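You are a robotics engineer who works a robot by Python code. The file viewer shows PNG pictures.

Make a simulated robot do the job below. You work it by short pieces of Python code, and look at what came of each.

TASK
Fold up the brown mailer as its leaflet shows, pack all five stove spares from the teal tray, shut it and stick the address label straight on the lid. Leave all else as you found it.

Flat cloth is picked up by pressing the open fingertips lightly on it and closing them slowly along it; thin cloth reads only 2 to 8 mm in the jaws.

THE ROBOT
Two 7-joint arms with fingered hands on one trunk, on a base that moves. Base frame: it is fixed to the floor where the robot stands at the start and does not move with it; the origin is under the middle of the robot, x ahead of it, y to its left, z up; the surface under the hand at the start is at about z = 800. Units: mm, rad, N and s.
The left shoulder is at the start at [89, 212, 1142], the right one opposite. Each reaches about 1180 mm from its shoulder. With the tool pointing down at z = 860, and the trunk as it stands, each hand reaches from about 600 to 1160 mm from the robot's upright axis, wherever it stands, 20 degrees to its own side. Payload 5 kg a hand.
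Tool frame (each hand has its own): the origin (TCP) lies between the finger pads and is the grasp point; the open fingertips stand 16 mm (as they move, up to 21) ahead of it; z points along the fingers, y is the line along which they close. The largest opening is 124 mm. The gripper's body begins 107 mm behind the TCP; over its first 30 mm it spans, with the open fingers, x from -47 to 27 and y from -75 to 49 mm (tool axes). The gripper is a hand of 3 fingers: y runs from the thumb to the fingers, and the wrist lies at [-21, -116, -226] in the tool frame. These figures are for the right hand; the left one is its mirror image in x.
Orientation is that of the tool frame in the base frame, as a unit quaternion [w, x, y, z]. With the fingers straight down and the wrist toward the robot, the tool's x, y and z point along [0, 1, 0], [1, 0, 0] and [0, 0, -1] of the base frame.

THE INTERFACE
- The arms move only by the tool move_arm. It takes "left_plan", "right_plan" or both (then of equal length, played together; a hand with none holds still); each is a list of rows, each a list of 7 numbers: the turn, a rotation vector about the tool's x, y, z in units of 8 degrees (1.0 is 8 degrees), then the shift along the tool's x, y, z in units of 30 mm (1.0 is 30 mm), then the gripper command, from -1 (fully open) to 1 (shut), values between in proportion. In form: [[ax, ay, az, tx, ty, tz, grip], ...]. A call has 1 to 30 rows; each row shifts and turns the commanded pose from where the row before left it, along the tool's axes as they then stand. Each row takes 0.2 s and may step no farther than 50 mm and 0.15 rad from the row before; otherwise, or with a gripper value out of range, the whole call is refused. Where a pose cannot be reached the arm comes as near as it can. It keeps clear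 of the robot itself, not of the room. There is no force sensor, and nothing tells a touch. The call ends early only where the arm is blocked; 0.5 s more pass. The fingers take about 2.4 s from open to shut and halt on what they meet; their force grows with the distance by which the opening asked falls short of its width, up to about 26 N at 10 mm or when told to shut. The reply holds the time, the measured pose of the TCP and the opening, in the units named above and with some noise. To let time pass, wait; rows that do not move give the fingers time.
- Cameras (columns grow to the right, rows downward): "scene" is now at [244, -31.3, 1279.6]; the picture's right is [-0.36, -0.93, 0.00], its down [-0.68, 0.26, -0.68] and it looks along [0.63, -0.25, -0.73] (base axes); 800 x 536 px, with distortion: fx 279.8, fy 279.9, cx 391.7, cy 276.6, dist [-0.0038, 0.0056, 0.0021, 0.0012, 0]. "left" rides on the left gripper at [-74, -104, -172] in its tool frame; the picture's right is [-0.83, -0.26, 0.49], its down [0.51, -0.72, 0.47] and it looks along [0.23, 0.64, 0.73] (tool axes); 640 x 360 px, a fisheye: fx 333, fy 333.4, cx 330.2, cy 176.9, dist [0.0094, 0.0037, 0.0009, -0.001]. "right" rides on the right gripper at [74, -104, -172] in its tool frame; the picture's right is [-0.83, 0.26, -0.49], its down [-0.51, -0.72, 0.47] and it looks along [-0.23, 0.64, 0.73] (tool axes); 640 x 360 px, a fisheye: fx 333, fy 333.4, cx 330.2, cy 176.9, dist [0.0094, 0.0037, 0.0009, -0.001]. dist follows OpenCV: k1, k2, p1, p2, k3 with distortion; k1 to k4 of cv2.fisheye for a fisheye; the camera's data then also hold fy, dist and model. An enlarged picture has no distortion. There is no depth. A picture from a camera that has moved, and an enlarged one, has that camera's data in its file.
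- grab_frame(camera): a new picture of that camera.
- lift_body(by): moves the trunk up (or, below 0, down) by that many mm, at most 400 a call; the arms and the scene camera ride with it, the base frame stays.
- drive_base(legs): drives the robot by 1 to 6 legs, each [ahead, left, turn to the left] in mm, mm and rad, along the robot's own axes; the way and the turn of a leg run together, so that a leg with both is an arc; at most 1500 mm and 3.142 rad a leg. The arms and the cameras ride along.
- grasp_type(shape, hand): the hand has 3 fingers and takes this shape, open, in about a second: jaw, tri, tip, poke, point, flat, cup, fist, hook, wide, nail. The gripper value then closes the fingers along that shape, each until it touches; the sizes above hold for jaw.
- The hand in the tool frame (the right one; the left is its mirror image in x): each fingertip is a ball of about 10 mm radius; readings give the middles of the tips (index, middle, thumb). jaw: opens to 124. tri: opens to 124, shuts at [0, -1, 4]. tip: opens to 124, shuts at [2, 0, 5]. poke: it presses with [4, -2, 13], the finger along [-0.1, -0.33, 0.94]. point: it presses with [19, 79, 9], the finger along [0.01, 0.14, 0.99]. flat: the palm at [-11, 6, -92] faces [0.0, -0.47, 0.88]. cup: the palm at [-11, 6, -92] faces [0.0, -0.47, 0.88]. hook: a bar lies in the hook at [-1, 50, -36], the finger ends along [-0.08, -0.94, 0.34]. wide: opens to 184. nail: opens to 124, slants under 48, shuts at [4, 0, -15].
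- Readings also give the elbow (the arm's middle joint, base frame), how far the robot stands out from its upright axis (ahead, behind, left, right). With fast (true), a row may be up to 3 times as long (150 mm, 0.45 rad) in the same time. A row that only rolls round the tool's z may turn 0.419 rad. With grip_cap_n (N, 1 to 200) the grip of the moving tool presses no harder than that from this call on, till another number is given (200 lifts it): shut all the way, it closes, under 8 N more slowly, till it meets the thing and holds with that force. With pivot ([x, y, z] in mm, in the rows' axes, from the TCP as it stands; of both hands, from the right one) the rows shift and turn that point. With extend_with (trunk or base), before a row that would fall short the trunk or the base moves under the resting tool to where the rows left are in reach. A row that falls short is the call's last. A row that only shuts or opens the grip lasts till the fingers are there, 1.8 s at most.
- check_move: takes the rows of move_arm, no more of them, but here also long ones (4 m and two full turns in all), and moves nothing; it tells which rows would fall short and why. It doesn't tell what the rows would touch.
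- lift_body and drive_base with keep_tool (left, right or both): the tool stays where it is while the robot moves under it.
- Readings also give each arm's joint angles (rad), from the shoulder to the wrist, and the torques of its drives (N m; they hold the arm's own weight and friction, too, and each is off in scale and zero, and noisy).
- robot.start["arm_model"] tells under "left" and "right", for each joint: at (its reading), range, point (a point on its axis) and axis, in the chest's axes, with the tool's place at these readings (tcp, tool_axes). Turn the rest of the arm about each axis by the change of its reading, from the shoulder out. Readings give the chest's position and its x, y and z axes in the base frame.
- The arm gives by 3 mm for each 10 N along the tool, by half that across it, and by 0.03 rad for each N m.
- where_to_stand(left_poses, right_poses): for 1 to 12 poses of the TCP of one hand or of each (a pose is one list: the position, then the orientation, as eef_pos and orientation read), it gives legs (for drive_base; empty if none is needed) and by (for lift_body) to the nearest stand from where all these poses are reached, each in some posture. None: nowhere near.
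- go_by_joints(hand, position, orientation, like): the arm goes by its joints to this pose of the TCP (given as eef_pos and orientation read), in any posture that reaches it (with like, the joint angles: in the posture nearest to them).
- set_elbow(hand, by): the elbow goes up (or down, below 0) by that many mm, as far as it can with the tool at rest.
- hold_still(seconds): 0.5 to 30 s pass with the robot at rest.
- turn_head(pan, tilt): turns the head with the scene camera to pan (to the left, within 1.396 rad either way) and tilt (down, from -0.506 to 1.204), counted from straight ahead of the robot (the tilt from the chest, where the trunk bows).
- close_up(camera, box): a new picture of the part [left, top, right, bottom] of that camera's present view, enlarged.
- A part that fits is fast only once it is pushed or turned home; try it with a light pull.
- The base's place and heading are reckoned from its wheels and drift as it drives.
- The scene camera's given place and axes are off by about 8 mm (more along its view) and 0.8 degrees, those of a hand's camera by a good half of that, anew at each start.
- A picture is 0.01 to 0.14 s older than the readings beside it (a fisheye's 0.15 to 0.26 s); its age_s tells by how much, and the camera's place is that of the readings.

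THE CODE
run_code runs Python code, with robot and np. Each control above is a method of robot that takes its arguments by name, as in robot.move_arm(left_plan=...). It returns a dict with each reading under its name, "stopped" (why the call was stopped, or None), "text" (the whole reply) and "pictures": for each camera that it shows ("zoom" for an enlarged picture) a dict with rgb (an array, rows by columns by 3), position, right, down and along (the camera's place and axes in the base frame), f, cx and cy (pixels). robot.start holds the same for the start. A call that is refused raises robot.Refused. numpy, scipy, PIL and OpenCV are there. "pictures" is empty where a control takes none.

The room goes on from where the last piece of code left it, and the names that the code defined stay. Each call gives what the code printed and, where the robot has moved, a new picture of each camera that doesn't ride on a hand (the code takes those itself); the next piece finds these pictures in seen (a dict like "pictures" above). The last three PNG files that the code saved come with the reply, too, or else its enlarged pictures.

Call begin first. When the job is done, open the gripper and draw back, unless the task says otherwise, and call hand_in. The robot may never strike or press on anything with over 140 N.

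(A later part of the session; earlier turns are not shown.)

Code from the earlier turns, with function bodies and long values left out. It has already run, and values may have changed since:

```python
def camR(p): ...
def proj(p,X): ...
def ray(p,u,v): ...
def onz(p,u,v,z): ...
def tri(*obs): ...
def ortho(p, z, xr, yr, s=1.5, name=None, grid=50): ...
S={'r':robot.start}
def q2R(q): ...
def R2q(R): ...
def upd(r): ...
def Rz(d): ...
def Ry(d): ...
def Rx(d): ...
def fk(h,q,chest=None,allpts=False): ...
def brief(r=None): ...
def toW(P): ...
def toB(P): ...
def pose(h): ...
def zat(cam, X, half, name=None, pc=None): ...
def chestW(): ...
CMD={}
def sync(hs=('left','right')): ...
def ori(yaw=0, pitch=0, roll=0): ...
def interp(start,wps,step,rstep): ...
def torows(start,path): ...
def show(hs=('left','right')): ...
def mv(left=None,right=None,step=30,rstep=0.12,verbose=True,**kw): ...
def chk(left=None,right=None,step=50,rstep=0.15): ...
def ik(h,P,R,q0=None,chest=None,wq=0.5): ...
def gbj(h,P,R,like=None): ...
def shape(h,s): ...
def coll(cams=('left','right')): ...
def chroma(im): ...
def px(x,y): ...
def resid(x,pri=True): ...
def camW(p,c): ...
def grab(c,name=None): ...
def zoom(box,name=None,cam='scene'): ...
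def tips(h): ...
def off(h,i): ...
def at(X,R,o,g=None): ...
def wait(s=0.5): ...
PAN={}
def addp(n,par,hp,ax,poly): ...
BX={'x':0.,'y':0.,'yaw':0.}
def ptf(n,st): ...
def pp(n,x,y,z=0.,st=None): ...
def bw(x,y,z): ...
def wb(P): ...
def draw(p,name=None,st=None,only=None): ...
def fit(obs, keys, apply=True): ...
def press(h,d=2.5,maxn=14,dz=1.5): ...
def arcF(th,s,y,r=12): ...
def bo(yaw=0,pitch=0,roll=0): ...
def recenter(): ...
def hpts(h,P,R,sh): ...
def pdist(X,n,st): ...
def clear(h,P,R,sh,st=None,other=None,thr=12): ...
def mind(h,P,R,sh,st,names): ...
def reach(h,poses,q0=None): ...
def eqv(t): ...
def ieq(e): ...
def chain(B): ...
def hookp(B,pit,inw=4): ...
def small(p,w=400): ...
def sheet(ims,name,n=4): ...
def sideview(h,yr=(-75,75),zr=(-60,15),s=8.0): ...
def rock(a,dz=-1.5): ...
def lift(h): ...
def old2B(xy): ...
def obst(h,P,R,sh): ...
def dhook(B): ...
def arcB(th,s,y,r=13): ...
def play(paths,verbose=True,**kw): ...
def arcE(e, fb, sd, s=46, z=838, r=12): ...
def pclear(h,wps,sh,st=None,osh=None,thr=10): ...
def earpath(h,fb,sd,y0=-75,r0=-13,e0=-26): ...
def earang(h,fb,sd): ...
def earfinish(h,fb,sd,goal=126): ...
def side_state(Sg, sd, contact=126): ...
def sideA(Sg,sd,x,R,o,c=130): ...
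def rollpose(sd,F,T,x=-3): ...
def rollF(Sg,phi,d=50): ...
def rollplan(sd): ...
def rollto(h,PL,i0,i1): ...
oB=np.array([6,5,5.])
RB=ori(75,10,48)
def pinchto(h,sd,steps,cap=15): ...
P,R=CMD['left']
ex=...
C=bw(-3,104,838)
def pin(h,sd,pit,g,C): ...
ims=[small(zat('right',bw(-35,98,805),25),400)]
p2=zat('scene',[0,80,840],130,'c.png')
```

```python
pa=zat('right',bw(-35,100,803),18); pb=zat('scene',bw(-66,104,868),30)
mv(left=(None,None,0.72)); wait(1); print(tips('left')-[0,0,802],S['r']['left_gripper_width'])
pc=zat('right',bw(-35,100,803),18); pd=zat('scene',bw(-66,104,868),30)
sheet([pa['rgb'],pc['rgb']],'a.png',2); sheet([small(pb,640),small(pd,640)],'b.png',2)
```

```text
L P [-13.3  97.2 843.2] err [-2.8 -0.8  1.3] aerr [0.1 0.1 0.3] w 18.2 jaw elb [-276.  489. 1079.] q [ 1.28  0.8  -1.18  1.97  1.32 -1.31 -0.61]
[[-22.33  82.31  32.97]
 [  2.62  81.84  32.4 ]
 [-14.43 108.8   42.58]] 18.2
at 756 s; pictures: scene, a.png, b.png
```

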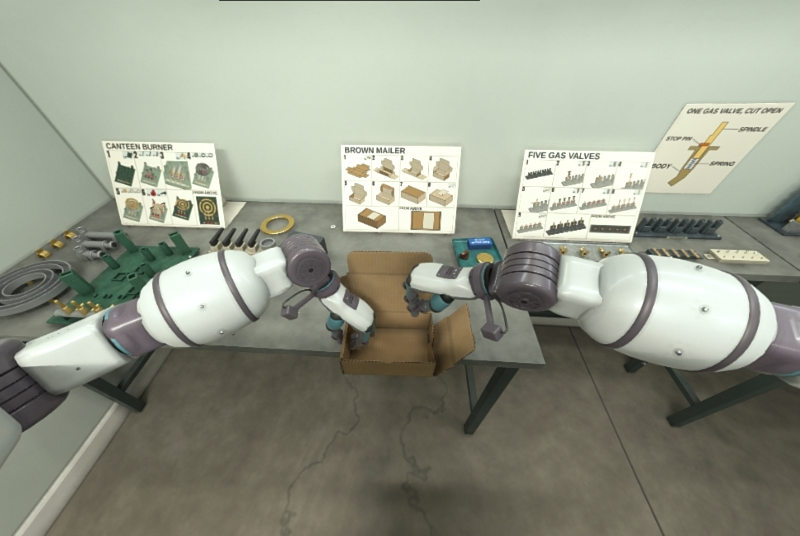

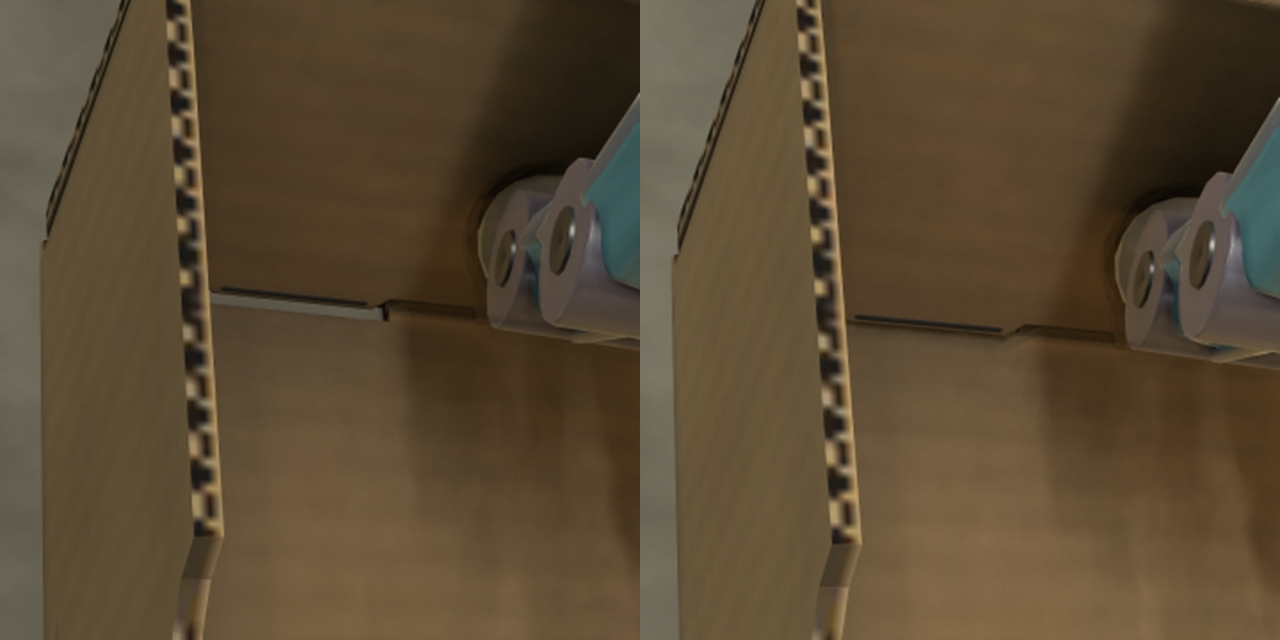

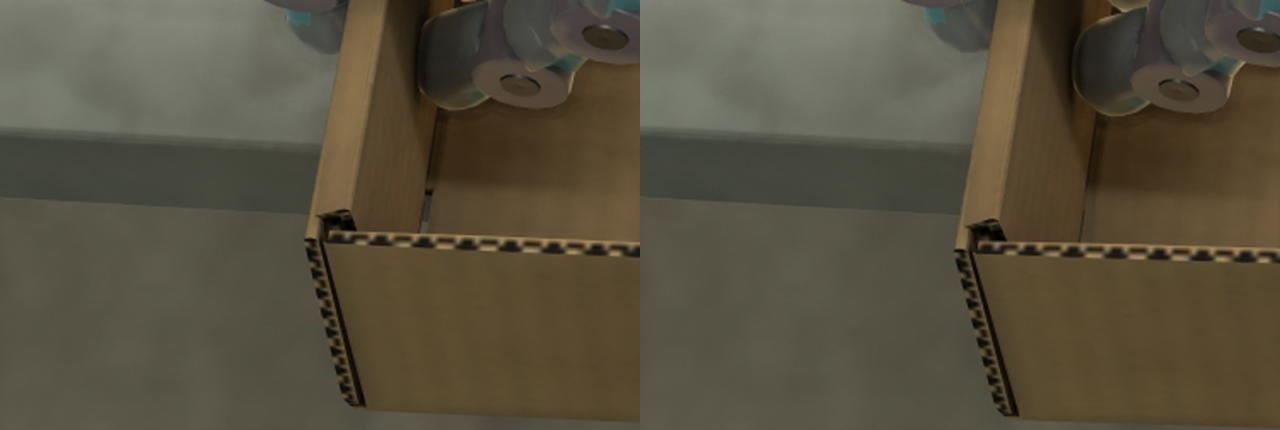

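```python
mv(left=(None,None,0.58)); wait(1); print(tips('left')-[0,0,802],S['r']['left_gripper_width'])
pc=zat('right',bw(-35,100,803),18); pd=zat('scene',bw(-66,104,868),30)
sheet([pc['rgb'],small(pd,640)],'a.png',2)
```

```text
L P [-13.3  97.  843.4] err [-2.8 -1.   1.5] aerr [0.1 0.1 0.3] w 25.5 jaw elb [-276.  489. 1079.] q [ 1.28  0.8  -1.18  1.97  1.32 -1.31 -0.61]
[[-21.33  78.73  30.78]
 [  3.13  80.14  31.25]
 [-13.77 114.78  42.14]] 25.1
at 758 s; pictures: scene, a.png
```

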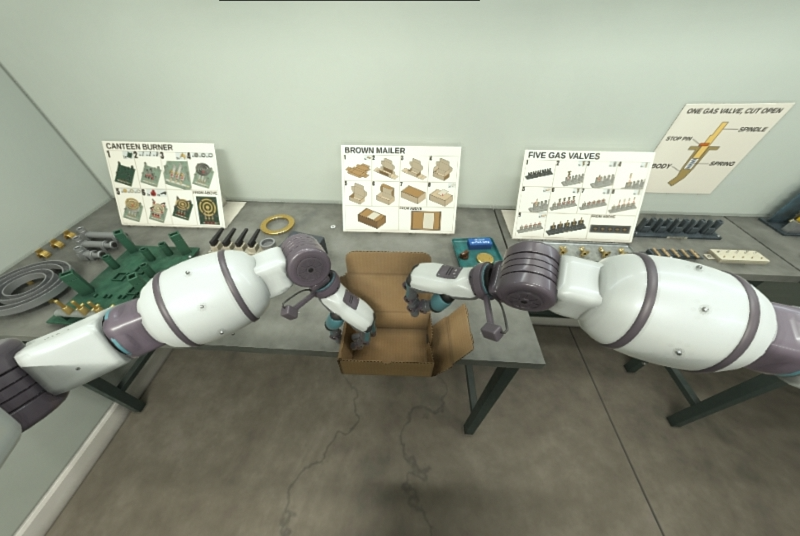

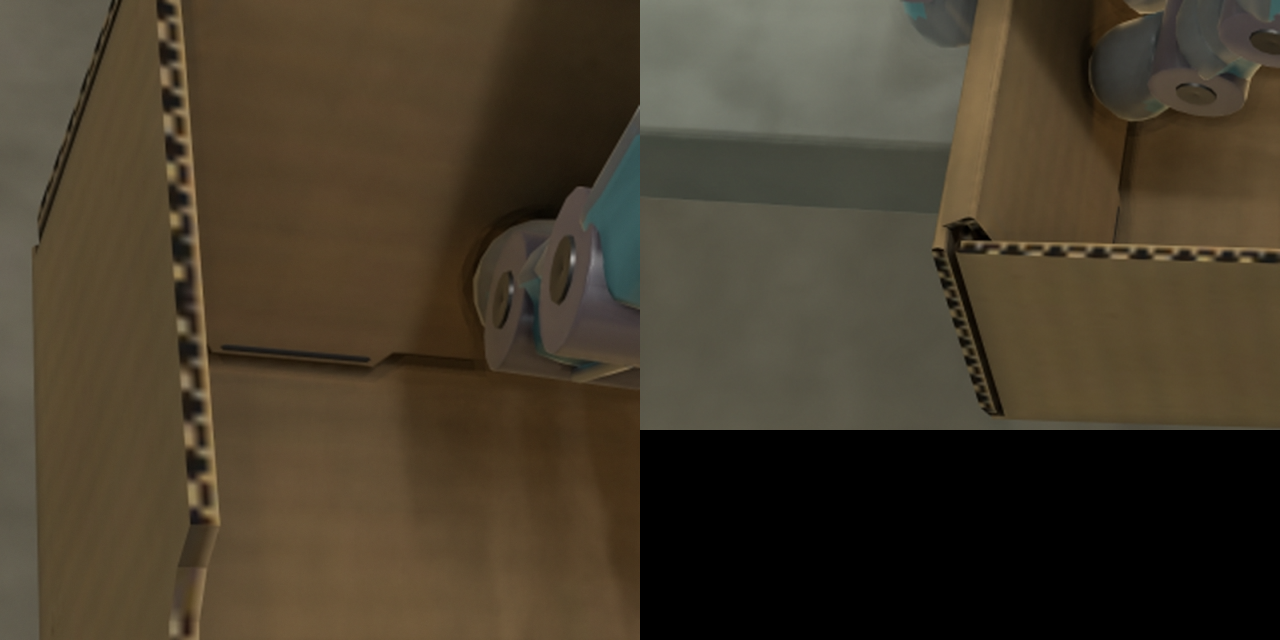

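```python
C=bw(-3,103,839)
mv(right=([-10,-120,1000],ori(70,10,0)))
mv(left=pin('left',1,-6,1.0,C),grip_cap_n=12,rstep=0.04); wait(1); print(tips('left')-[0,0,802],S['r']['left_gripper_width'])
P,R=CMD['left']; mv(left=(P+[90,0,1.0],R),step=8); mv(left=(P+[90,0,0],R)); wait(.5)
BX['x']+=90; BX.update(Sl=90,Ul=70,Il=110)
p2=zat('scene',[90,0,850],230); draw(p2,'c.png'); pr=zat('right',[90,30,840],150); draw(pr,'b.png')
```

```text
R P [  -9.7 -119.5  998.8] err [ 0.3  0.5 -1.2] aerr [ 0.2 -0.1 -0. ] w 0.0 jaw elb [-220. -677. 1200.] q [ 1.5   1.14 -1.29  2.3   1.32 -0.76  0.02]
L P [-12.7  96.3 842.7] err [-2.3 -1.4 -0.3] aerr [ 0.2 -0.   0.1] w 15.8 jaw elb [-307.  503. 1074.] q [ 1.22  0.86 -1.11  1.96  1.44 -1.2  -0.72]
[[-21.6   80.15  35.7 ]
 [  4.04  82.13  35.51]
 [-14.97 106.24  40.82]] 15.7
L P [ 77.3  97.3 843.1] err [-2.3 -0.4 -0.9] aerr [ 0.2 -0.   0. ] w 15.5 jaw elb [-254.  466. 1072.] q [ 1.29  0.73 -1.11  1.71  1.49 -1.25 -0.84]
L P [ 77.2  96.6 842.6] err [-2.4 -1.1 -0.4] aerr [ 0.2 -0.   0. ] w 15.5 jaw elb [-249.  462. 1071.] q [ 1.29  0.73 -1.11  1.71  1.48 -1.25 -0.84]
at 766 s; pictures: scene, c.png, b.png
```

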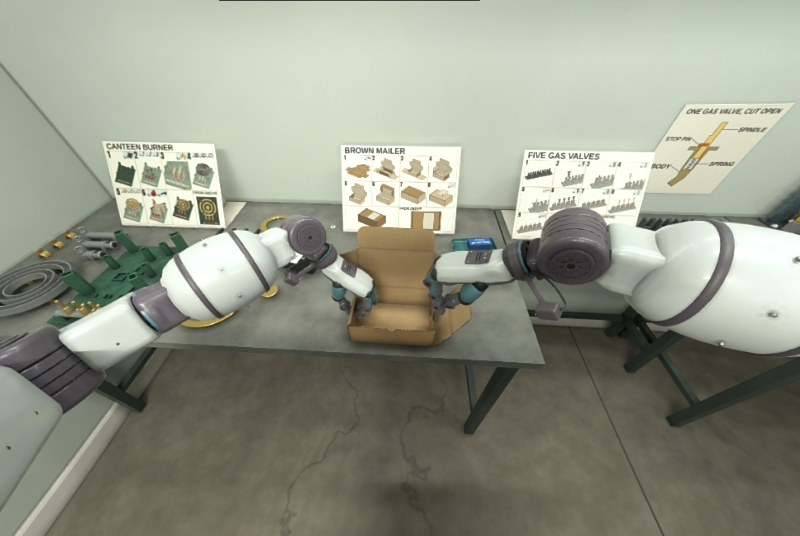

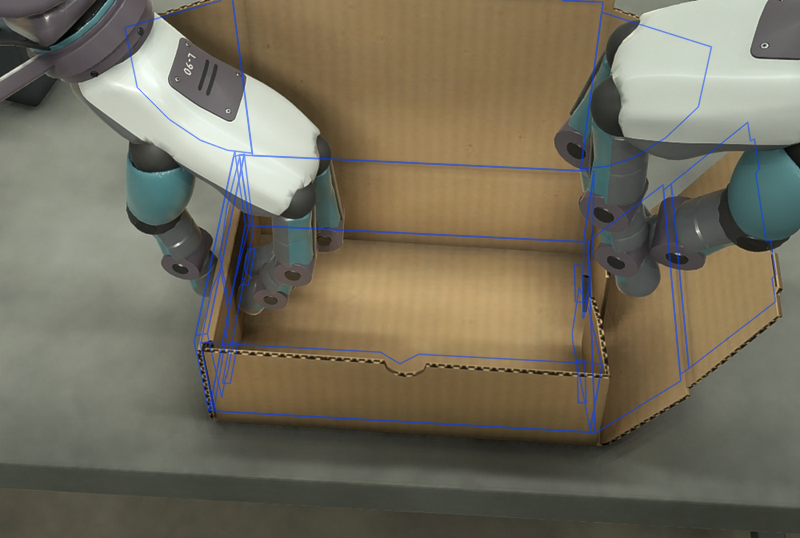

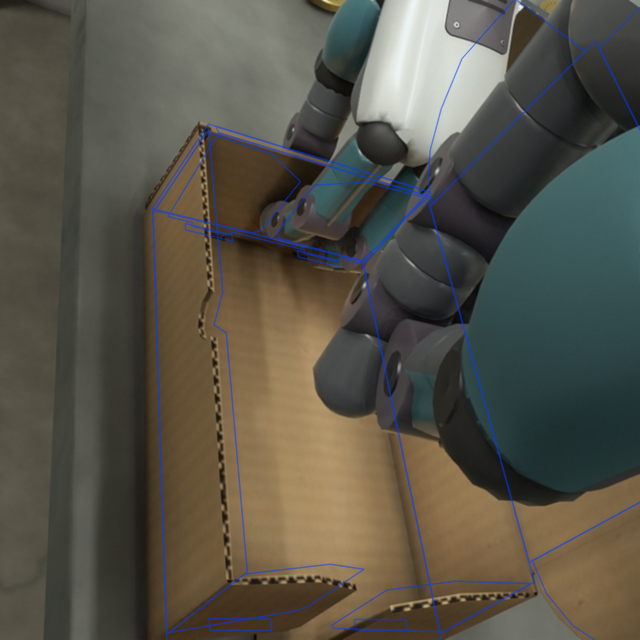

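```python
fit([(p2,608,376,'F',-136,-105.5),(p2,405,374,'F',-126,0),(p2,690,395,'Sr',-68,-177.5),(p2,601,446,'base',-67.5,-108.5),(p2,586,293,'base',35,-101.7),(p2,215,419,'base',-67.5,108.5),(pr,230,580,'F',-136,-105.5),(pr,147,208,'base',-67.5,108.5),(pr,534,592,'B',136,-105.5),(pr,200,124,'Sl',-68,177.5),(p2,201,349,'Sl',-68,177.5)],['x','y','yaw','F','Sr','B','Sl'])
recenter()
pa=zat('scene',[-55,104,870],30,'a.png'); pb=zat('right',[-55,104,870],30,'b.png'); pc=zat('left',[-55,104,870],30,'c.png')
print(tips('left'))
```

```text
{'x': 80.8, 'y': -9.0, 'yaw': 1.6, 'F': 90.0, 'Sr': 54.1, 'B': 86.6, 'Sl': 90.6} res [0.24 0.59 0.2  0.89 0.17 1.46 0.51 2.12 0.71 1.21 0.86]
[[ -9.72  91.37 837.86]
 [ 15.19  90.67 836.45]
 [ -1.68 117.   841.94]]
at 766 s; pictures: a.png, b.png, c.png
```

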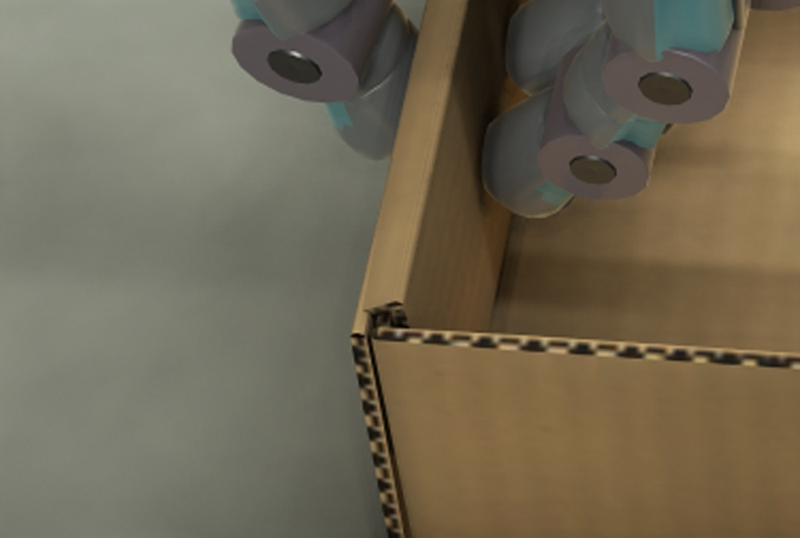

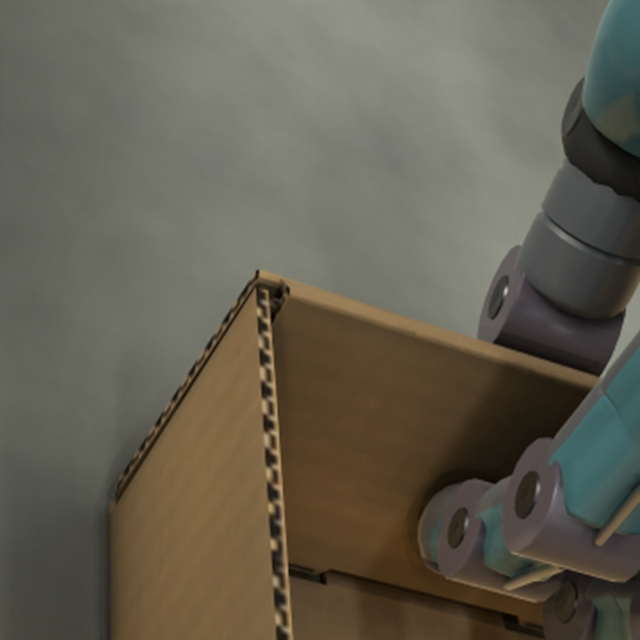

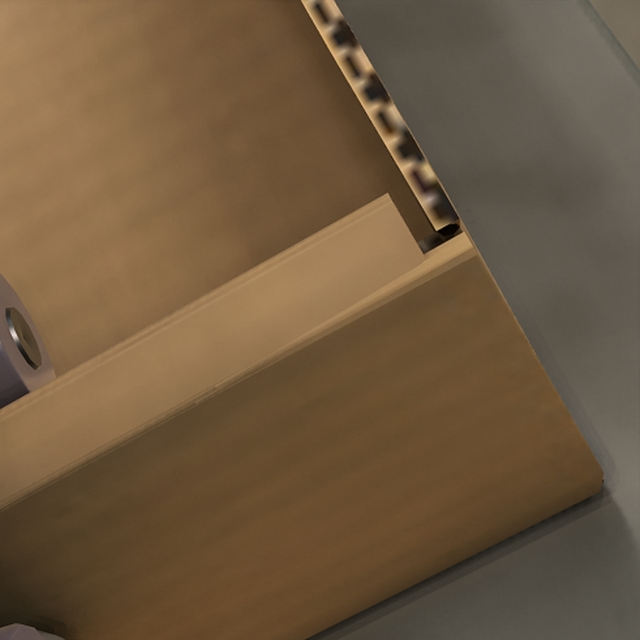

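```python
print(BX)
print(pose('left')); print(pose('right'))
print(tips('left')); print(tips('right'))
print(tri((pa,403,303),(pb,288,291),(pc,388,194)))
```

```text
{'x': 0.0, 'y': 0.0, 'yaw': 0.0, 'F': 89.95635936149417, 'B': 86.62519460610073, 'lid': -2.122694078935199, 'T': 0, 'Dl': 5, 'eFl': 88.88790103962586, 'eBl': 86.8010247644215, 'eFr': 98.37378670325388, 'eBr': 91.84044456381505, 'Dr': 1.025367834311206, 'Sr': 54.11962397895245, 'Ur': 3, 'Ir': 1, 'Sl': 90.59794055104132, 'Ul': 70, 'Il': 110}
(array([ -0.72, 105.49, 842.4 ]), array([[ 1.  ,  0.01, -0.  ],
       [ 0.01, -0.99,  0.11],
       [ 0.  , -0.11, -0.99]]))
(array([ -93.64, -108.13,  998.8 ]), array([[-0.93,  0.36,  0.06],
       [ 0.37,  0.92,  0.17],
       [ 0.  ,  0.18, -0.98]]))
[[ -9.72  91.37 837.86]
 [ 15.19  90.67 836.45]
 [ -1.68 117.   841.94]]
[[ -99.21 -105.35  996.37]
 [ -73.8  -105.54  995.64]
 [ -87.57 -106.11 1001.87]]
(array([-66.6 , 100.3 , 877.71]), array([0.2, 0.7, 0.9]))
at 766 s; pictures: none, as the robot has not moved
```

```python
print(PAN)
p0=grab('scene','s0.png')
pa=zat('scene',np.array([0,60,840]),130,'a.png')
pb=grab('right','b.png')
```

```text
{'base': (None, array([0., 0., 0.]), array([1., 0., 0.]), array([[ -67.5, -108.5,    0. ],
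       [  67.5, -108.5,    0. ],
       [  67.5,  108.5,    0. ],
       [ -67.5,  108.5,    0. ]])), 'F': ('base', array([-67.5,   0. ,   0. ]), array([0., 1., 0.]), array([[ -67.5, -105.5,    0. ],
       [-136. , -105.5,    0. ],
       [-136. ,  -10. ,    0. ],
       [-126. ,    0. ,    0. ],
       [-136. ,   10. ,    0. ],
       [-136. ,  105.5,    0. ],
       [ -67.5,  105.5,    0. ]])), 'B': ('base', array([67.5,  0. ,  0. ]), array([ 0., -1.,  0.]), array([[  67.5, -105.5,    0. ],
       [ 136. , -105.5,    0. ],
       [ 136. ,  105.5,    0. ],
       [  67.5,  105.5,    0. ]])), 'lid': ('B', array([136.,   0.,   0.]), array([ 0., -1.,  0.]), array([[136. , -97.5,   0. ],
       [266. , -97.5,   0. ],
       [266. ,  97.5,   0. ],
       [136. ,  97.5,   0. ]])), 'T': ('lid', array([266.,   0.,   0.]), array([ 0., -1.,  0.]), array([[266. , -92.5,   0. ],
       [311. , -92.5,   0. ],
       [324. , -87. ,   0. ],
       [329. , -74. ,   0. ],
       [329. ,  74. ,   0. ],
       [324. ,  87. ,   0. ],
       [311. ,  92.5,   0. ],
       [266. ,  92.5,   0. ]])), 'eFl': ('F', array([  0. , 105.5,   0. ]), array([1., 0., 0.]), array([[ -70. ,  105.5,    0. ],
       [ -70. ,  164. ,    0. ],
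       [ -74. ,  167.5,    0. ],
       [-118. ,  167.5,    0. ],
       [-131.5,  143. ,    0. ],
       [-134. ,  105.5,    0. ]])), 'eBl': ('B', array([  0. , 105.5,   0. ]), array([1., 0., 0.]), array([[ 70. , 105.5,   0. ],
       [ 70. , 164. ,   0. ],
       [ 74. , 167.5,   0. ],
       [118. , 167.5,   0. ],
       [131.5, 143. ,   0. ],
       [134. , 105.5,   0. ]])), 'Sl': ('base', array([  0. , 108.5,   0. ]), array([1., 0., 0.]), array([[-68. , 108.5,   0. ],
       [-68. , 177.5,   0. ],
       [ 68. , 177.5,   0. ],
       [ 68. , 108.5,   0. ]])), 'Ul': ('Sl', array([  0. , 177.5,   0. ]), array([1., 0., 0.]), array([[-64. , 177.5,   0. ],
       [-64. , 184.5,   0. ],
       [ 64. , 184.5,   0. ],
       [ 64. , 177.5,   0. ]])), 'Il': ('Ul', array([  0. , 184.5,   0. ]), array([1., 0., 0.]), array([[-64. , 184.5,   0. ],
       [-61. , 251.5,   0. ],
       [-47. , 251.5,   0. ],
       [-46. , 254.5,   0. ],
       [-24. , 254.5,   0. ],
       [-23. , 251.5,   0. ],
       [ 23. , 251.5,   0. ],
       [ 24. , 254.5,   0. ],
       [ 46. , 254.5,   0. ],
       [ 47. , 251.5,   0. ],
       [ 61. , 251.5,   0. ],
       [ 64. , 184.5,   0. ]])), 'Dl': ('lid', array([ 0. , 97.5,  0. ]), array([1., 0., 0.]), array([[138. ,  97.5,   0. ],
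       [141. , 112. ,   0. ],
       [150. , 127. ,   0. ],
       [168. , 143. ,   0. ],
       [194. , 157.5,   0. ],
       [239. , 157.5,   0. ],
       [259. ,  97.5,   0. ]])), 'slotla': ('base', array([0., 0., 0.]), array([1., 0., 0.]), array([[ 21. ,  99.5,   0. ],
       [ 49. ,  99.5,   0. ],
       [ 49. , 104. ,   0. ],
       [ 21. , 104. ,   0. ]])), 'slotlb': ('base', array([0., 0., 0.]), array([1., 0., 0.]), array([[-49. ,  99.5,   0. ],
       [-21. ,  99.5,   0. ],
       [-21. , 104. ,   0. ],
       [-49. , 104. ,   0. ]])), 'eFr': ('F', array([   0. , -105.5,    0. ]), array([-1.,  0.,  0.]), array([[ -70. , -105.5,    0. ],
       [ -70. , -164. ,    0. ],
       [ -74. , -167.5,    0. ],
       [-118. , -167.5,    0. ],
       [-131.5, -143. ,    0. ],
       [-134. , -105.5,    0. ]])), 'eBr': ('B', array([   0. , -105.5,    0. ]), array([-1.,  0.,  0.]), array([[  70. , -105.5,    0. ],
       [  70. , -164. ,    0. ],
       [  74. , -167.5,    0. ],
       [ 118. , -167.5,    0. ],
       [ 131.5, -143. ,    0. ],
       [ 134. , -105.5,    0. ]])), 'Sr': ('base', array([   0. , -108.5,    0. ]), array([-1.,  0.,  0.]), array([[ -68. , -108.5,    0. ],
       [ -68. , -177.5,    0. ],
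       [  68. , -177.5,    0. ],
       [  68. , -108.5,    0. ]])), 'Ur': ('Sr', array([   0. , -177.5,    0. ]), array([-1.,  0.,  0.]), array([[ -64. , -177.5,    0. ],
       [ -64. , -184.5,    0. ],
       [  64. , -184.5,    0. ],
       [  64. , -177.5,    0. ]])), 'Ir': ('Ur', array([   0. , -184.5,    0. ]), array([-1.,  0.,  0.]), array([[ -64. , -184.5,    0. ],
       [ -61. , -251.5,    0. ],
       [ -47. , -251.5,    0. ],
       [ -46. , -254.5,    0. ],
       [ -24. , -254.5,    0. ],
       [ -23. , -251.5,    0. ],
       [  23. , -251.5,    0. ],
       [  24. , -254.5,    0. ],
       [  46. , -254.5,    0. ],
       [  47. , -251.5,    0. ],
       [  61. , -251.5,    0. ],
       [  64. , -184.5,    0. ]])), 'Dr': ('lid', array([  0. , -97.5,   0. ]), array([-1.,  0.,  0.]), array([[ 138. ,  -97.5,    0. ],
       [ 141. , -112. ,    0. ],
       [ 150. , -127. ,    0. ],
       [ 168. , -143. ,    0. ],
       [ 194. , -157.5,    0. ],
       [ 239. , -157.5,    0. ],
       [ 259. ,  -97.5,    0. ]])), 'slotra': ('base', array([0., 0., 0.]), array([1., 0., 0.]), array([[  21. ,  -99.5,    0. ],
       [  49. ,  -99.5,    0. ],
       [  49. , -104. ,    0. ],
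       [  21. , -104. ,    0. ]])), 'slotrb': ('base', array([0., 0., 0.]), array([1., 0., 0.]), array([[ -49. ,  -99.5,    0. ],
       [ -21. ,  -99.5,    0. ],
       [ -21. , -104. ,    0. ],
       [ -49. , -104. ,    0. ]]))}
at 766 s; pictures: s0.png, a.png, b.png
```

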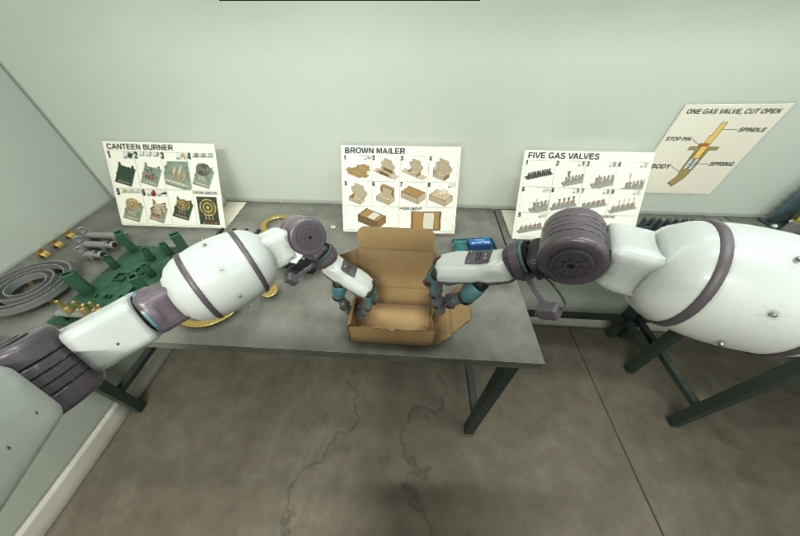

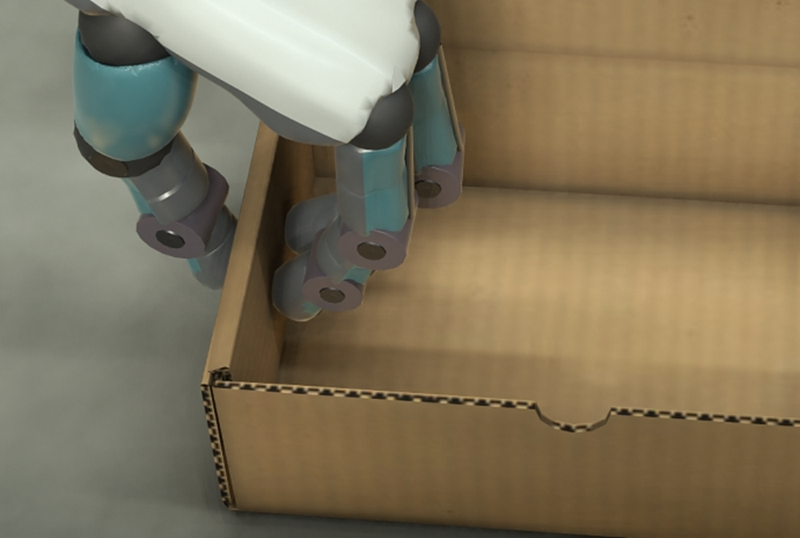

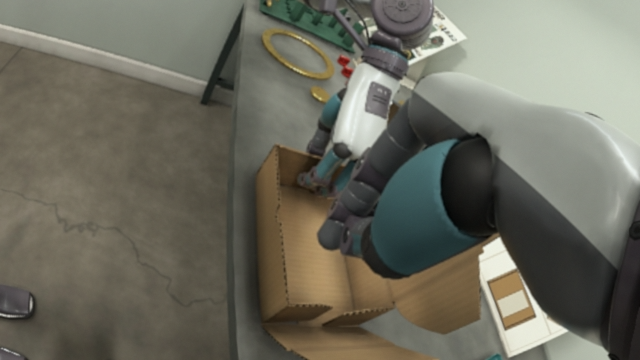

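```python
L=(CMD['left'][0],CMD['left'][1],'shut')
print([ (i,off('right',i)) for i in range(3)], [off('left',i) for i in range(3)])
for yaw,pit,rol in ((85,15,-32),(85,25,-30),(75,25,-25),(85,20,-20),(70,20,-30),(90,30,-35)):
    R=ori(yaw,pit,rol); w=at([-50,103,886],R,[8,10,5])
    print((yaw,pit,rol),w[0].round(),[(w[0]+R@np.array(o)).round().tolist() for o in([8,10,5],[-16,10,5],[0,-11,4])],clear('right',w[0],R,'shut',other=L,thr=15))
    reach('right',[w],S['r']['right_joint angles'])
```

```text
[(0, array([6.2, 0.1, 2.5])), (1, array([-17.5,   9. ,   4.8])), (2, array([-4.9,  4.6, -2.3]))] [array([-9.2, 14.4,  3. ]), array([15.7, 15.6,  4.3]), array([ -0.8, -11.4,   1.7])]
(85, 15, -32) [-45.  92. 892.] [[-50.0, 103.0, 886.0], [-30.0, 101.0, 899.0], [-43.0, 82.0, 886.0]] Il/i2:1 Ul/i2:1 other:i0/m2:4 Sl/i2:6 Il/i1:8 Ul/i1:8 eFl/i2:8 F/i2:11 Il/t2:11 Sl/i1:11 Ul/t2:11 F/i1:12 eFl/i1:13 Il/m2:14 Ul/m2:14 table/i2:75
[-45.  92. 892.] e 0.0 [ 1.28  0.68 -1.35  2.1   0.55 -0.69 -0.12] elb [-232. -504. 1055.] wr [-141.  -71. 1063.]
(85, 25, -30) [-44.  91. 890.] [[-50.0, 103.0, 886.0], [-29.0, 101.0, 898.0], [-41.0, 83.0, 883.0]] Il/i2:0 Ul/i2:0 other:i0/m2:3 Sl/i2:5 eFl/i2:7 Il/i1:8 Il/t2:8 Ul/i1:8 Ul/t2:8 F/i2:11 Sl/i1:11 F/i1:12 Il/m2:13 Ul/m2:13 eFl/i1:14 table/t2:74
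[-44.  91. 890.] e 0.0 [ 1.25  0.74 -1.34  2.05  0.73 -0.43 -0.29] elb [-249. -527. 1055.] wr [-121. -103. 1036.]
(75, 25, -25) [-46.  90. 890.] [[-50.0, 103.0, 886.0], [-29.0, 97.0, 896.0], [-45.0, 81.0, 882.0]] Il/i2:0 Ul/i2:0 other:i0/m2:0 Sl/i2:5 eFl/i2:7 Il/i1:9 Il/t2:9 Ul/i1:9 Ul/t2:9 F/i2:11 Il/m2:12 Sl/i1:12 Ul/m2:12 F/i1:13 F/t2:13 F/t1:14 eFl/i1:14 table/t2:73
[-46.  90. 890.] e 0.0 [ 1.13  0.7  -1.22  2.1   0.51 -0.59 -0.02] elb [-271. -514. 1017.] wr [-143.  -91. 1040.]
(85, 20, -20) [-44.  91. 890.] [[-50.0, 103.0, 886.0], [-28.0, 101.0, 894.0], [-42.0, 82.0, 883.0]] Il/i2:1 Ul/i2:1 other:i0/m2:2 Sl/i2:5 eFl/i2:8 Il/m2:9 Il/t2:9 Ul/m2:9 Ul/t2:9 Il/i1:10 Ul/i1:10 F/i2:12 Sl/i1:13 F/i1:14 Sl/m2:14 table/t2:74
[-44.  91. 890.] e 0.0 [ 1.35  0.71 -1.4   2.02  0.91 -0.53 -0.22] elb [-222. -515. 1082.] wr [ -99.  -90. 1059.]
(70, 20, -30) [-48.  90. 891.] [[-50.0, 103.0, 886.0], [-30.0, 96.0, 898.0], [-47.0, 81.0, 885.0]] Il/i2:1 Ul/i2:1 other:i0/m2:1 Sl/i2:5 eFl/i2:8 Il/i1:9 Ul/i1:9 F/i2:11 Il/t2:11 Sl/i1:11 Ul/t2:11 F/i1:12 F/t2:13 eFl/i1:14 Il/m2:15 Ul/m2:15 table/i2:74
[-48.  90. 891.] e 0.0 [ 1.13  0.64 -1.25  2.15  0.26 -0.82  0.14] elb [-264. -493. 1005.] wr [-175.  -61. 1051.]
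(90, 30, -35) [-43.  92. 890.] [[-50.0, 103.0, 886.0], [-30.0, 103.0, 900.0], [-38.0, 84.0, 883.0]] Il/i2:0 Ul/i2:0 other:i0/t2:2 Sl/i2:5 Il/i1:7 Il/t2:7 Ul/i1:7 Ul/t2:7 eFl/i2:7 F/i1:11 F/i2:11 Sl/i1:11 Il/m2:13 Ul/m2:13 eFl/i1:13 Sl/t2:14 table/t2:74
[-43.  92. 890.] e 0.0 [ 1.4   0.77 -1.55  2.    0.93 -0.17 -0.52] elb [-228. -538. 1102.] wr [-104. -121. 1015.]
at 766 s; pictures: none, as the robot has not moved
```

```python
mv(right=(None,None,0.5),verbose=False); mv(right=(None,None,0.92),verbose=False); wait(.5)
print([off('right',i) for i in range(3)])
R=ori(85,15,-35)
o=off('right',0)
w1=at([-90,60,935],R,o); w2=at([-60,100,905],R,o); w3=at([-54,103,893],R,o)
pclear('right',[w1,w2,w3],'shut',osh='shut')
```

```text
[array([ 8.4, 11.9,  5.3]), array([-16.3,  11.5,   4.7]), array([ -0.6, -14.2,   3.4])]
other:i0/m2:7@[-49.  90. 899.] | Il/i2:8@[-49.  90. 899.] | Ul/i2:8@[-49.  90. 899.] | table/i2:82@[-49.  90. 899.]
at 769 s; pictures: scene
```

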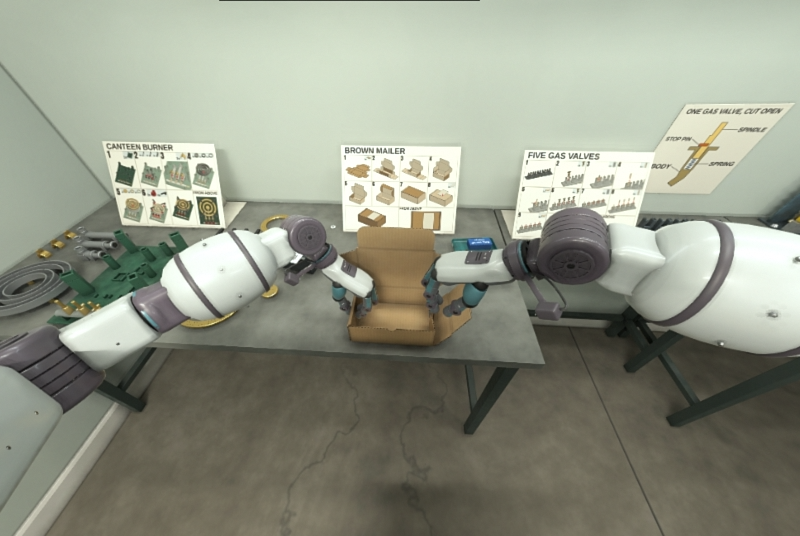

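```python
mv(right=[w1,w2],step=20); mv(right=w3,step=5)
print(tips('right'))
pa=zat('scene',np.array([-40,95,860]),80,'a.png')
pb=zat('right',np.array([-40,100,840]),70,'b.png')
pc=zat('left',np.array([-54,103,870]),70,'c.png')
```

```text
R P [-53.6  85.5 910.8] err [ 1.9 -1.1 -0.7] aerr [0.  0.  0.1] w 5.3 jaw elb [-224. -515. 1072.] q [ 1.33  0.7  -1.4   2.16  0.46 -0.71 -0.04]
R P [-50.3  89.7 897.9] err [-0.8  0.  -1.6] aerr [0.  0.  0.1] w 5.3 jaw elb [-222. -511. 1067.] q [ 1.32  0.7  -1.41  2.14  0.45 -0.69 -0.04]
[[-54.87 103.04 891.43]
 [-35.02 100.79 905.97]
 [-46.9   76.57 892.53]]
at 773 s; pictures: scene, a.png, b.png, c.png
```

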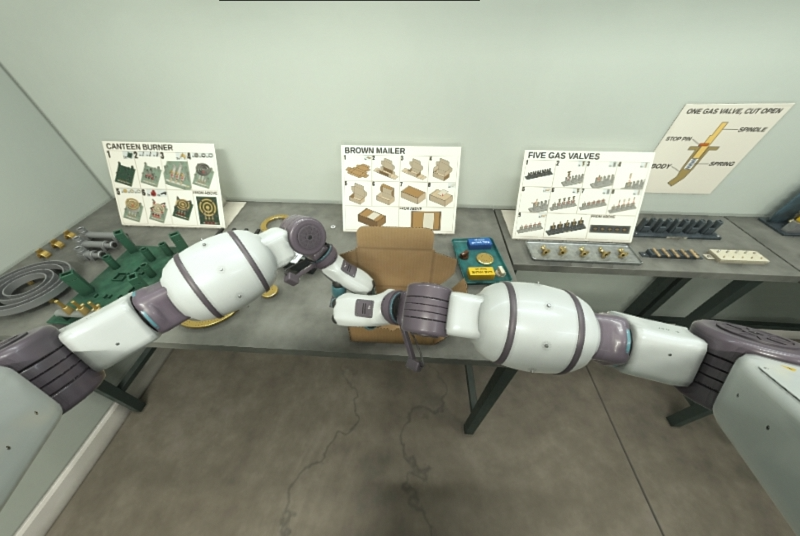

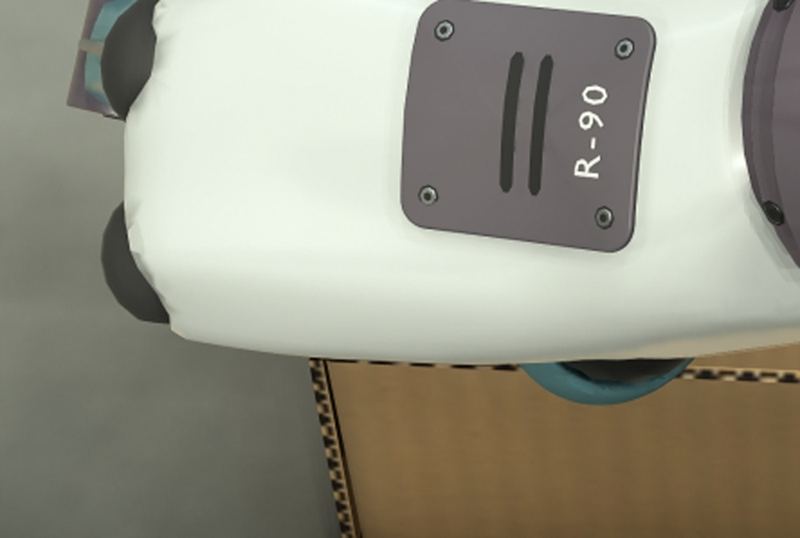

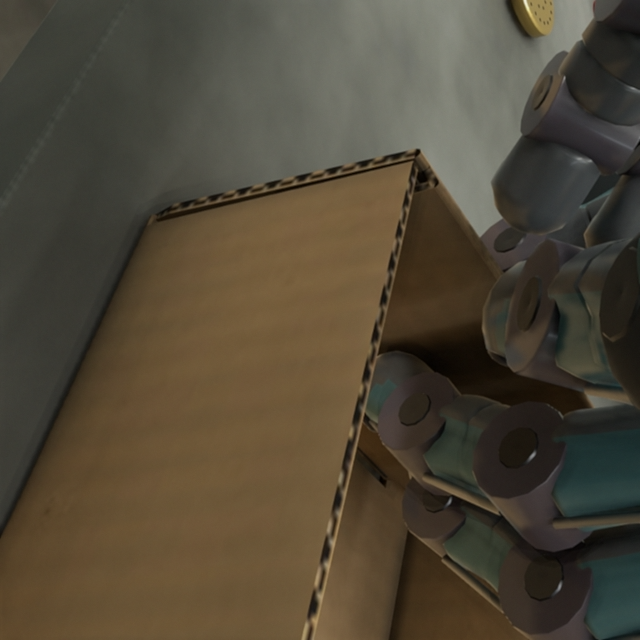

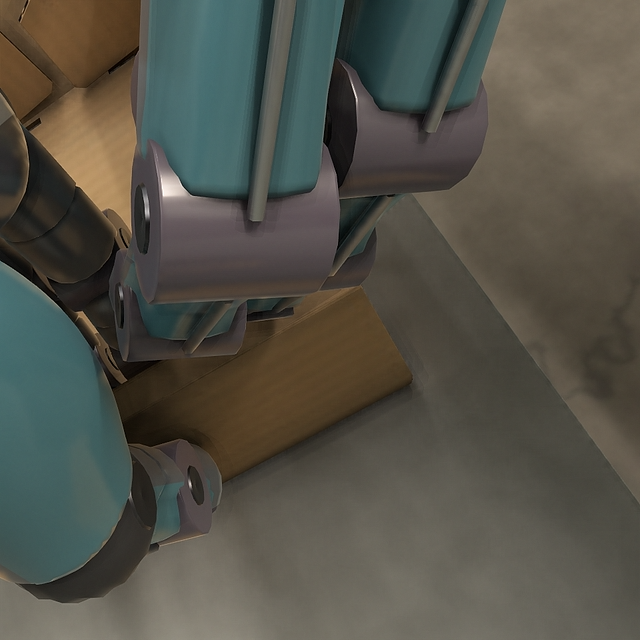

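```python
ims=[]
pc0=grab('right')
ims.append(zat('right',np.array([35,100,803]),35)['rgb'][::2,::2])
ims.append(zat('right',np.array([-62,103,874]),22)['rgb'][::2,::2])
for i in range(8):
    P,R=CMD['right']; mv(right=(P-[0,0,1.5],R),verbose=False)
    print(CMD['right'][0].round(1),(pose('right')[0]-CMD['right'][0]).round(1),tips('right')[0].round(1),off('right',0), S['r']['left_gripper_width'])
    if (pose('right')[0]-CMD['right'][0])[2]>2: break
ims.append(zat('right',np.array([35,100,803]),35)['rgb'][::2,::2])
ims.append(zat('right',np.array([-62,103,874]),22)['rgb'][::2,::2])
sheet(ims,'a.png',2)
```

```text
[-49.4  89.7 898. ] [ 0.2  0.8 -1. ] [-53.8 103.8 890.5] [ 8.4 11.9  5.3] 13.7
[-49.4  89.7 896.5] [ 0.3  0.3 -1.6] [-53.8 103.3 888.4] [ 8.4 11.9  5.3] 13.7
[-49.4  89.7 895. ] [ 0.8  0.3 -0.5] [-53.2 103.3 888. ] [ 8.4 11.9  5.3] 13.7
[-49.4  89.7 893.5] [ 0.2  0.6 -1.2] [-53.8 103.6 885.8] [ 8.4 11.9  5.3] 13.7
[-49.4  89.7 892. ] [ 0.4  0.6 -0.2] [-53.6 103.6 885.3] [ 8.4 11.9  5.3] 13.7
[-49.4  89.7 890.5] [-0.1  0.5 -0.7] [-54.1 103.5 883.3] [ 8.4 11.9  5.3] 13.7
[-49.4  89.7 889. ] [ 0.8 -0.1  0. ] [-53.3 102.9 882.5] [ 8.4 11.9  5.3] 13.7
[-49.4  89.7 887.5] [0.7 0.  1.6] [-54.5 103.4 882.8] [ 9.3 12.3  4.6] 13.7
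at 777 s; pictures: scene, a.png
```

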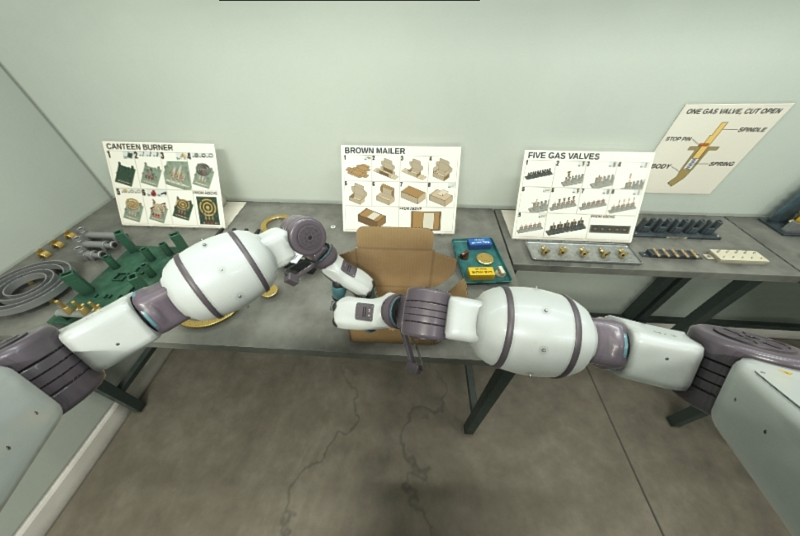

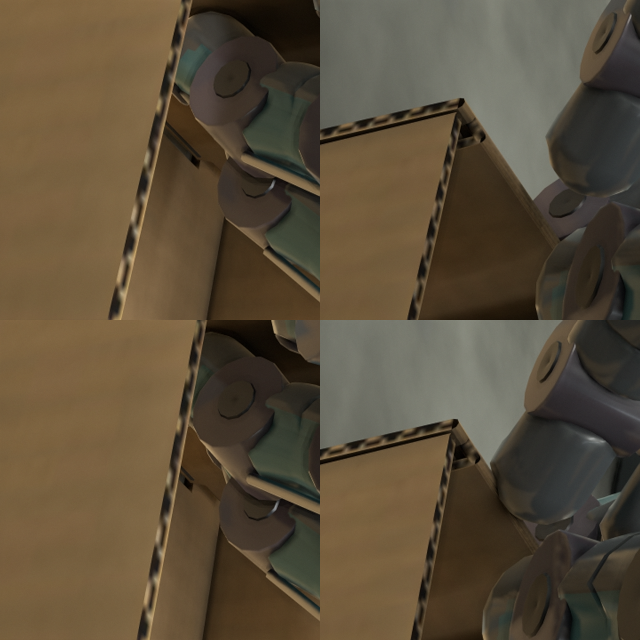

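```python
ims=[]
for i in range(2):
    P,R=CMD['right']; mv(right=(P-[0,0,1.2],R),verbose=False)
    print(CMD['right'][0].round(1),(pose('right')[0]-CMD['right'][0]).round(1),tips('right')[0].round(1),off('right',0), S['r']['left_gripper_width'])
ims.append(zat('right',np.array([42,100,803]),22)['rgb'])
ims.append(zat('right',np.array([-62,103,874]),22)['rgb'])
sheet(ims,'a.png',2)
```

```text
[-49.4  89.7 886.3] [-0.1  0.4  0.8] [-54.2 103.6 881. ] [ 8.3 12.2  5. ] 13.7
[-49.4  89.7 885.1] [-1.2 -0.4  2. ] [-55.  103.7 881.7] [ 7.7 13.2  4.8] 13.7
at 779 s; pictures: scene, a.png
```

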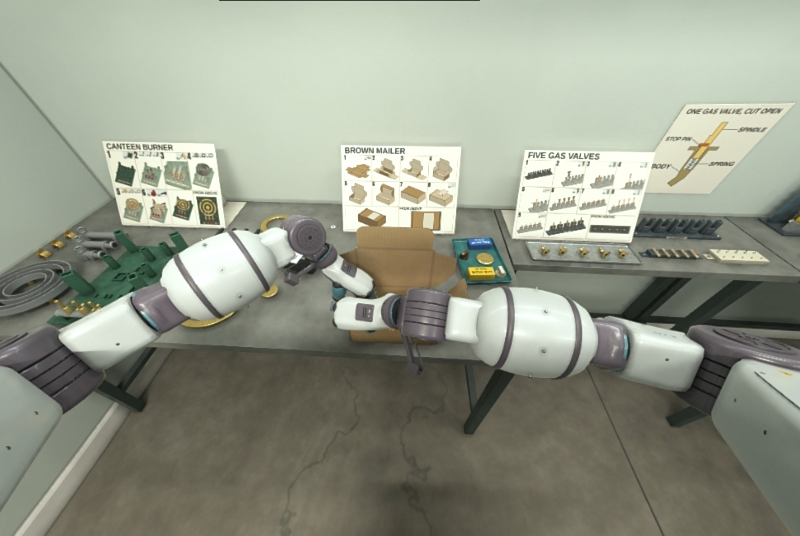

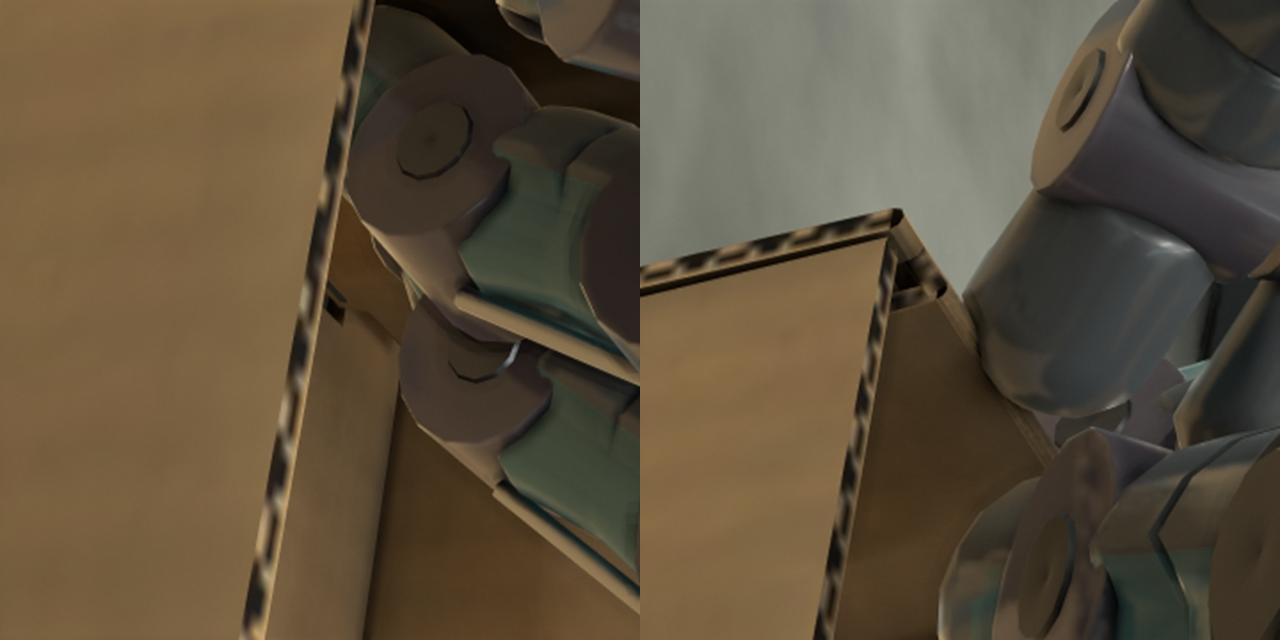

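```python
ims=[]
mv(left=(None,None,0.6),verbose=False); wait(.8); print(tips('left').round(1))
ims.append(zat('right',np.array([42,100,803]),22)['rgb'])
P,R=CMD['right']; mv(right=(P+[-3,-5,25],R),step=3); wait(.5)
ims.append(zat('right',np.array([42,100,803]),22)['rgb'])
ims.append(zat('right',np.array([-62,103,874]),22)['rgb'])
ims.append(zat('right',np.array([-20,100,840]),80)['rgb'])
sheet(ims,'a.png',2)
```

```text
[[ -7.8  86.1 835.4]
 [ 15.5  86.9 836. ]
 [ -1.3 122.  842.3]]
R P [-52.3  85.1 908.9] err [ 0.1  0.4 -1.2] aerr [-0.1  0.   0.1] w 4.7 jaw elb [-226. -514. 1074.] q [ 1.33  0.71 -1.4   2.16  0.47 -0.7  -0.04]
at 784 s; pictures: scene, a.png
```

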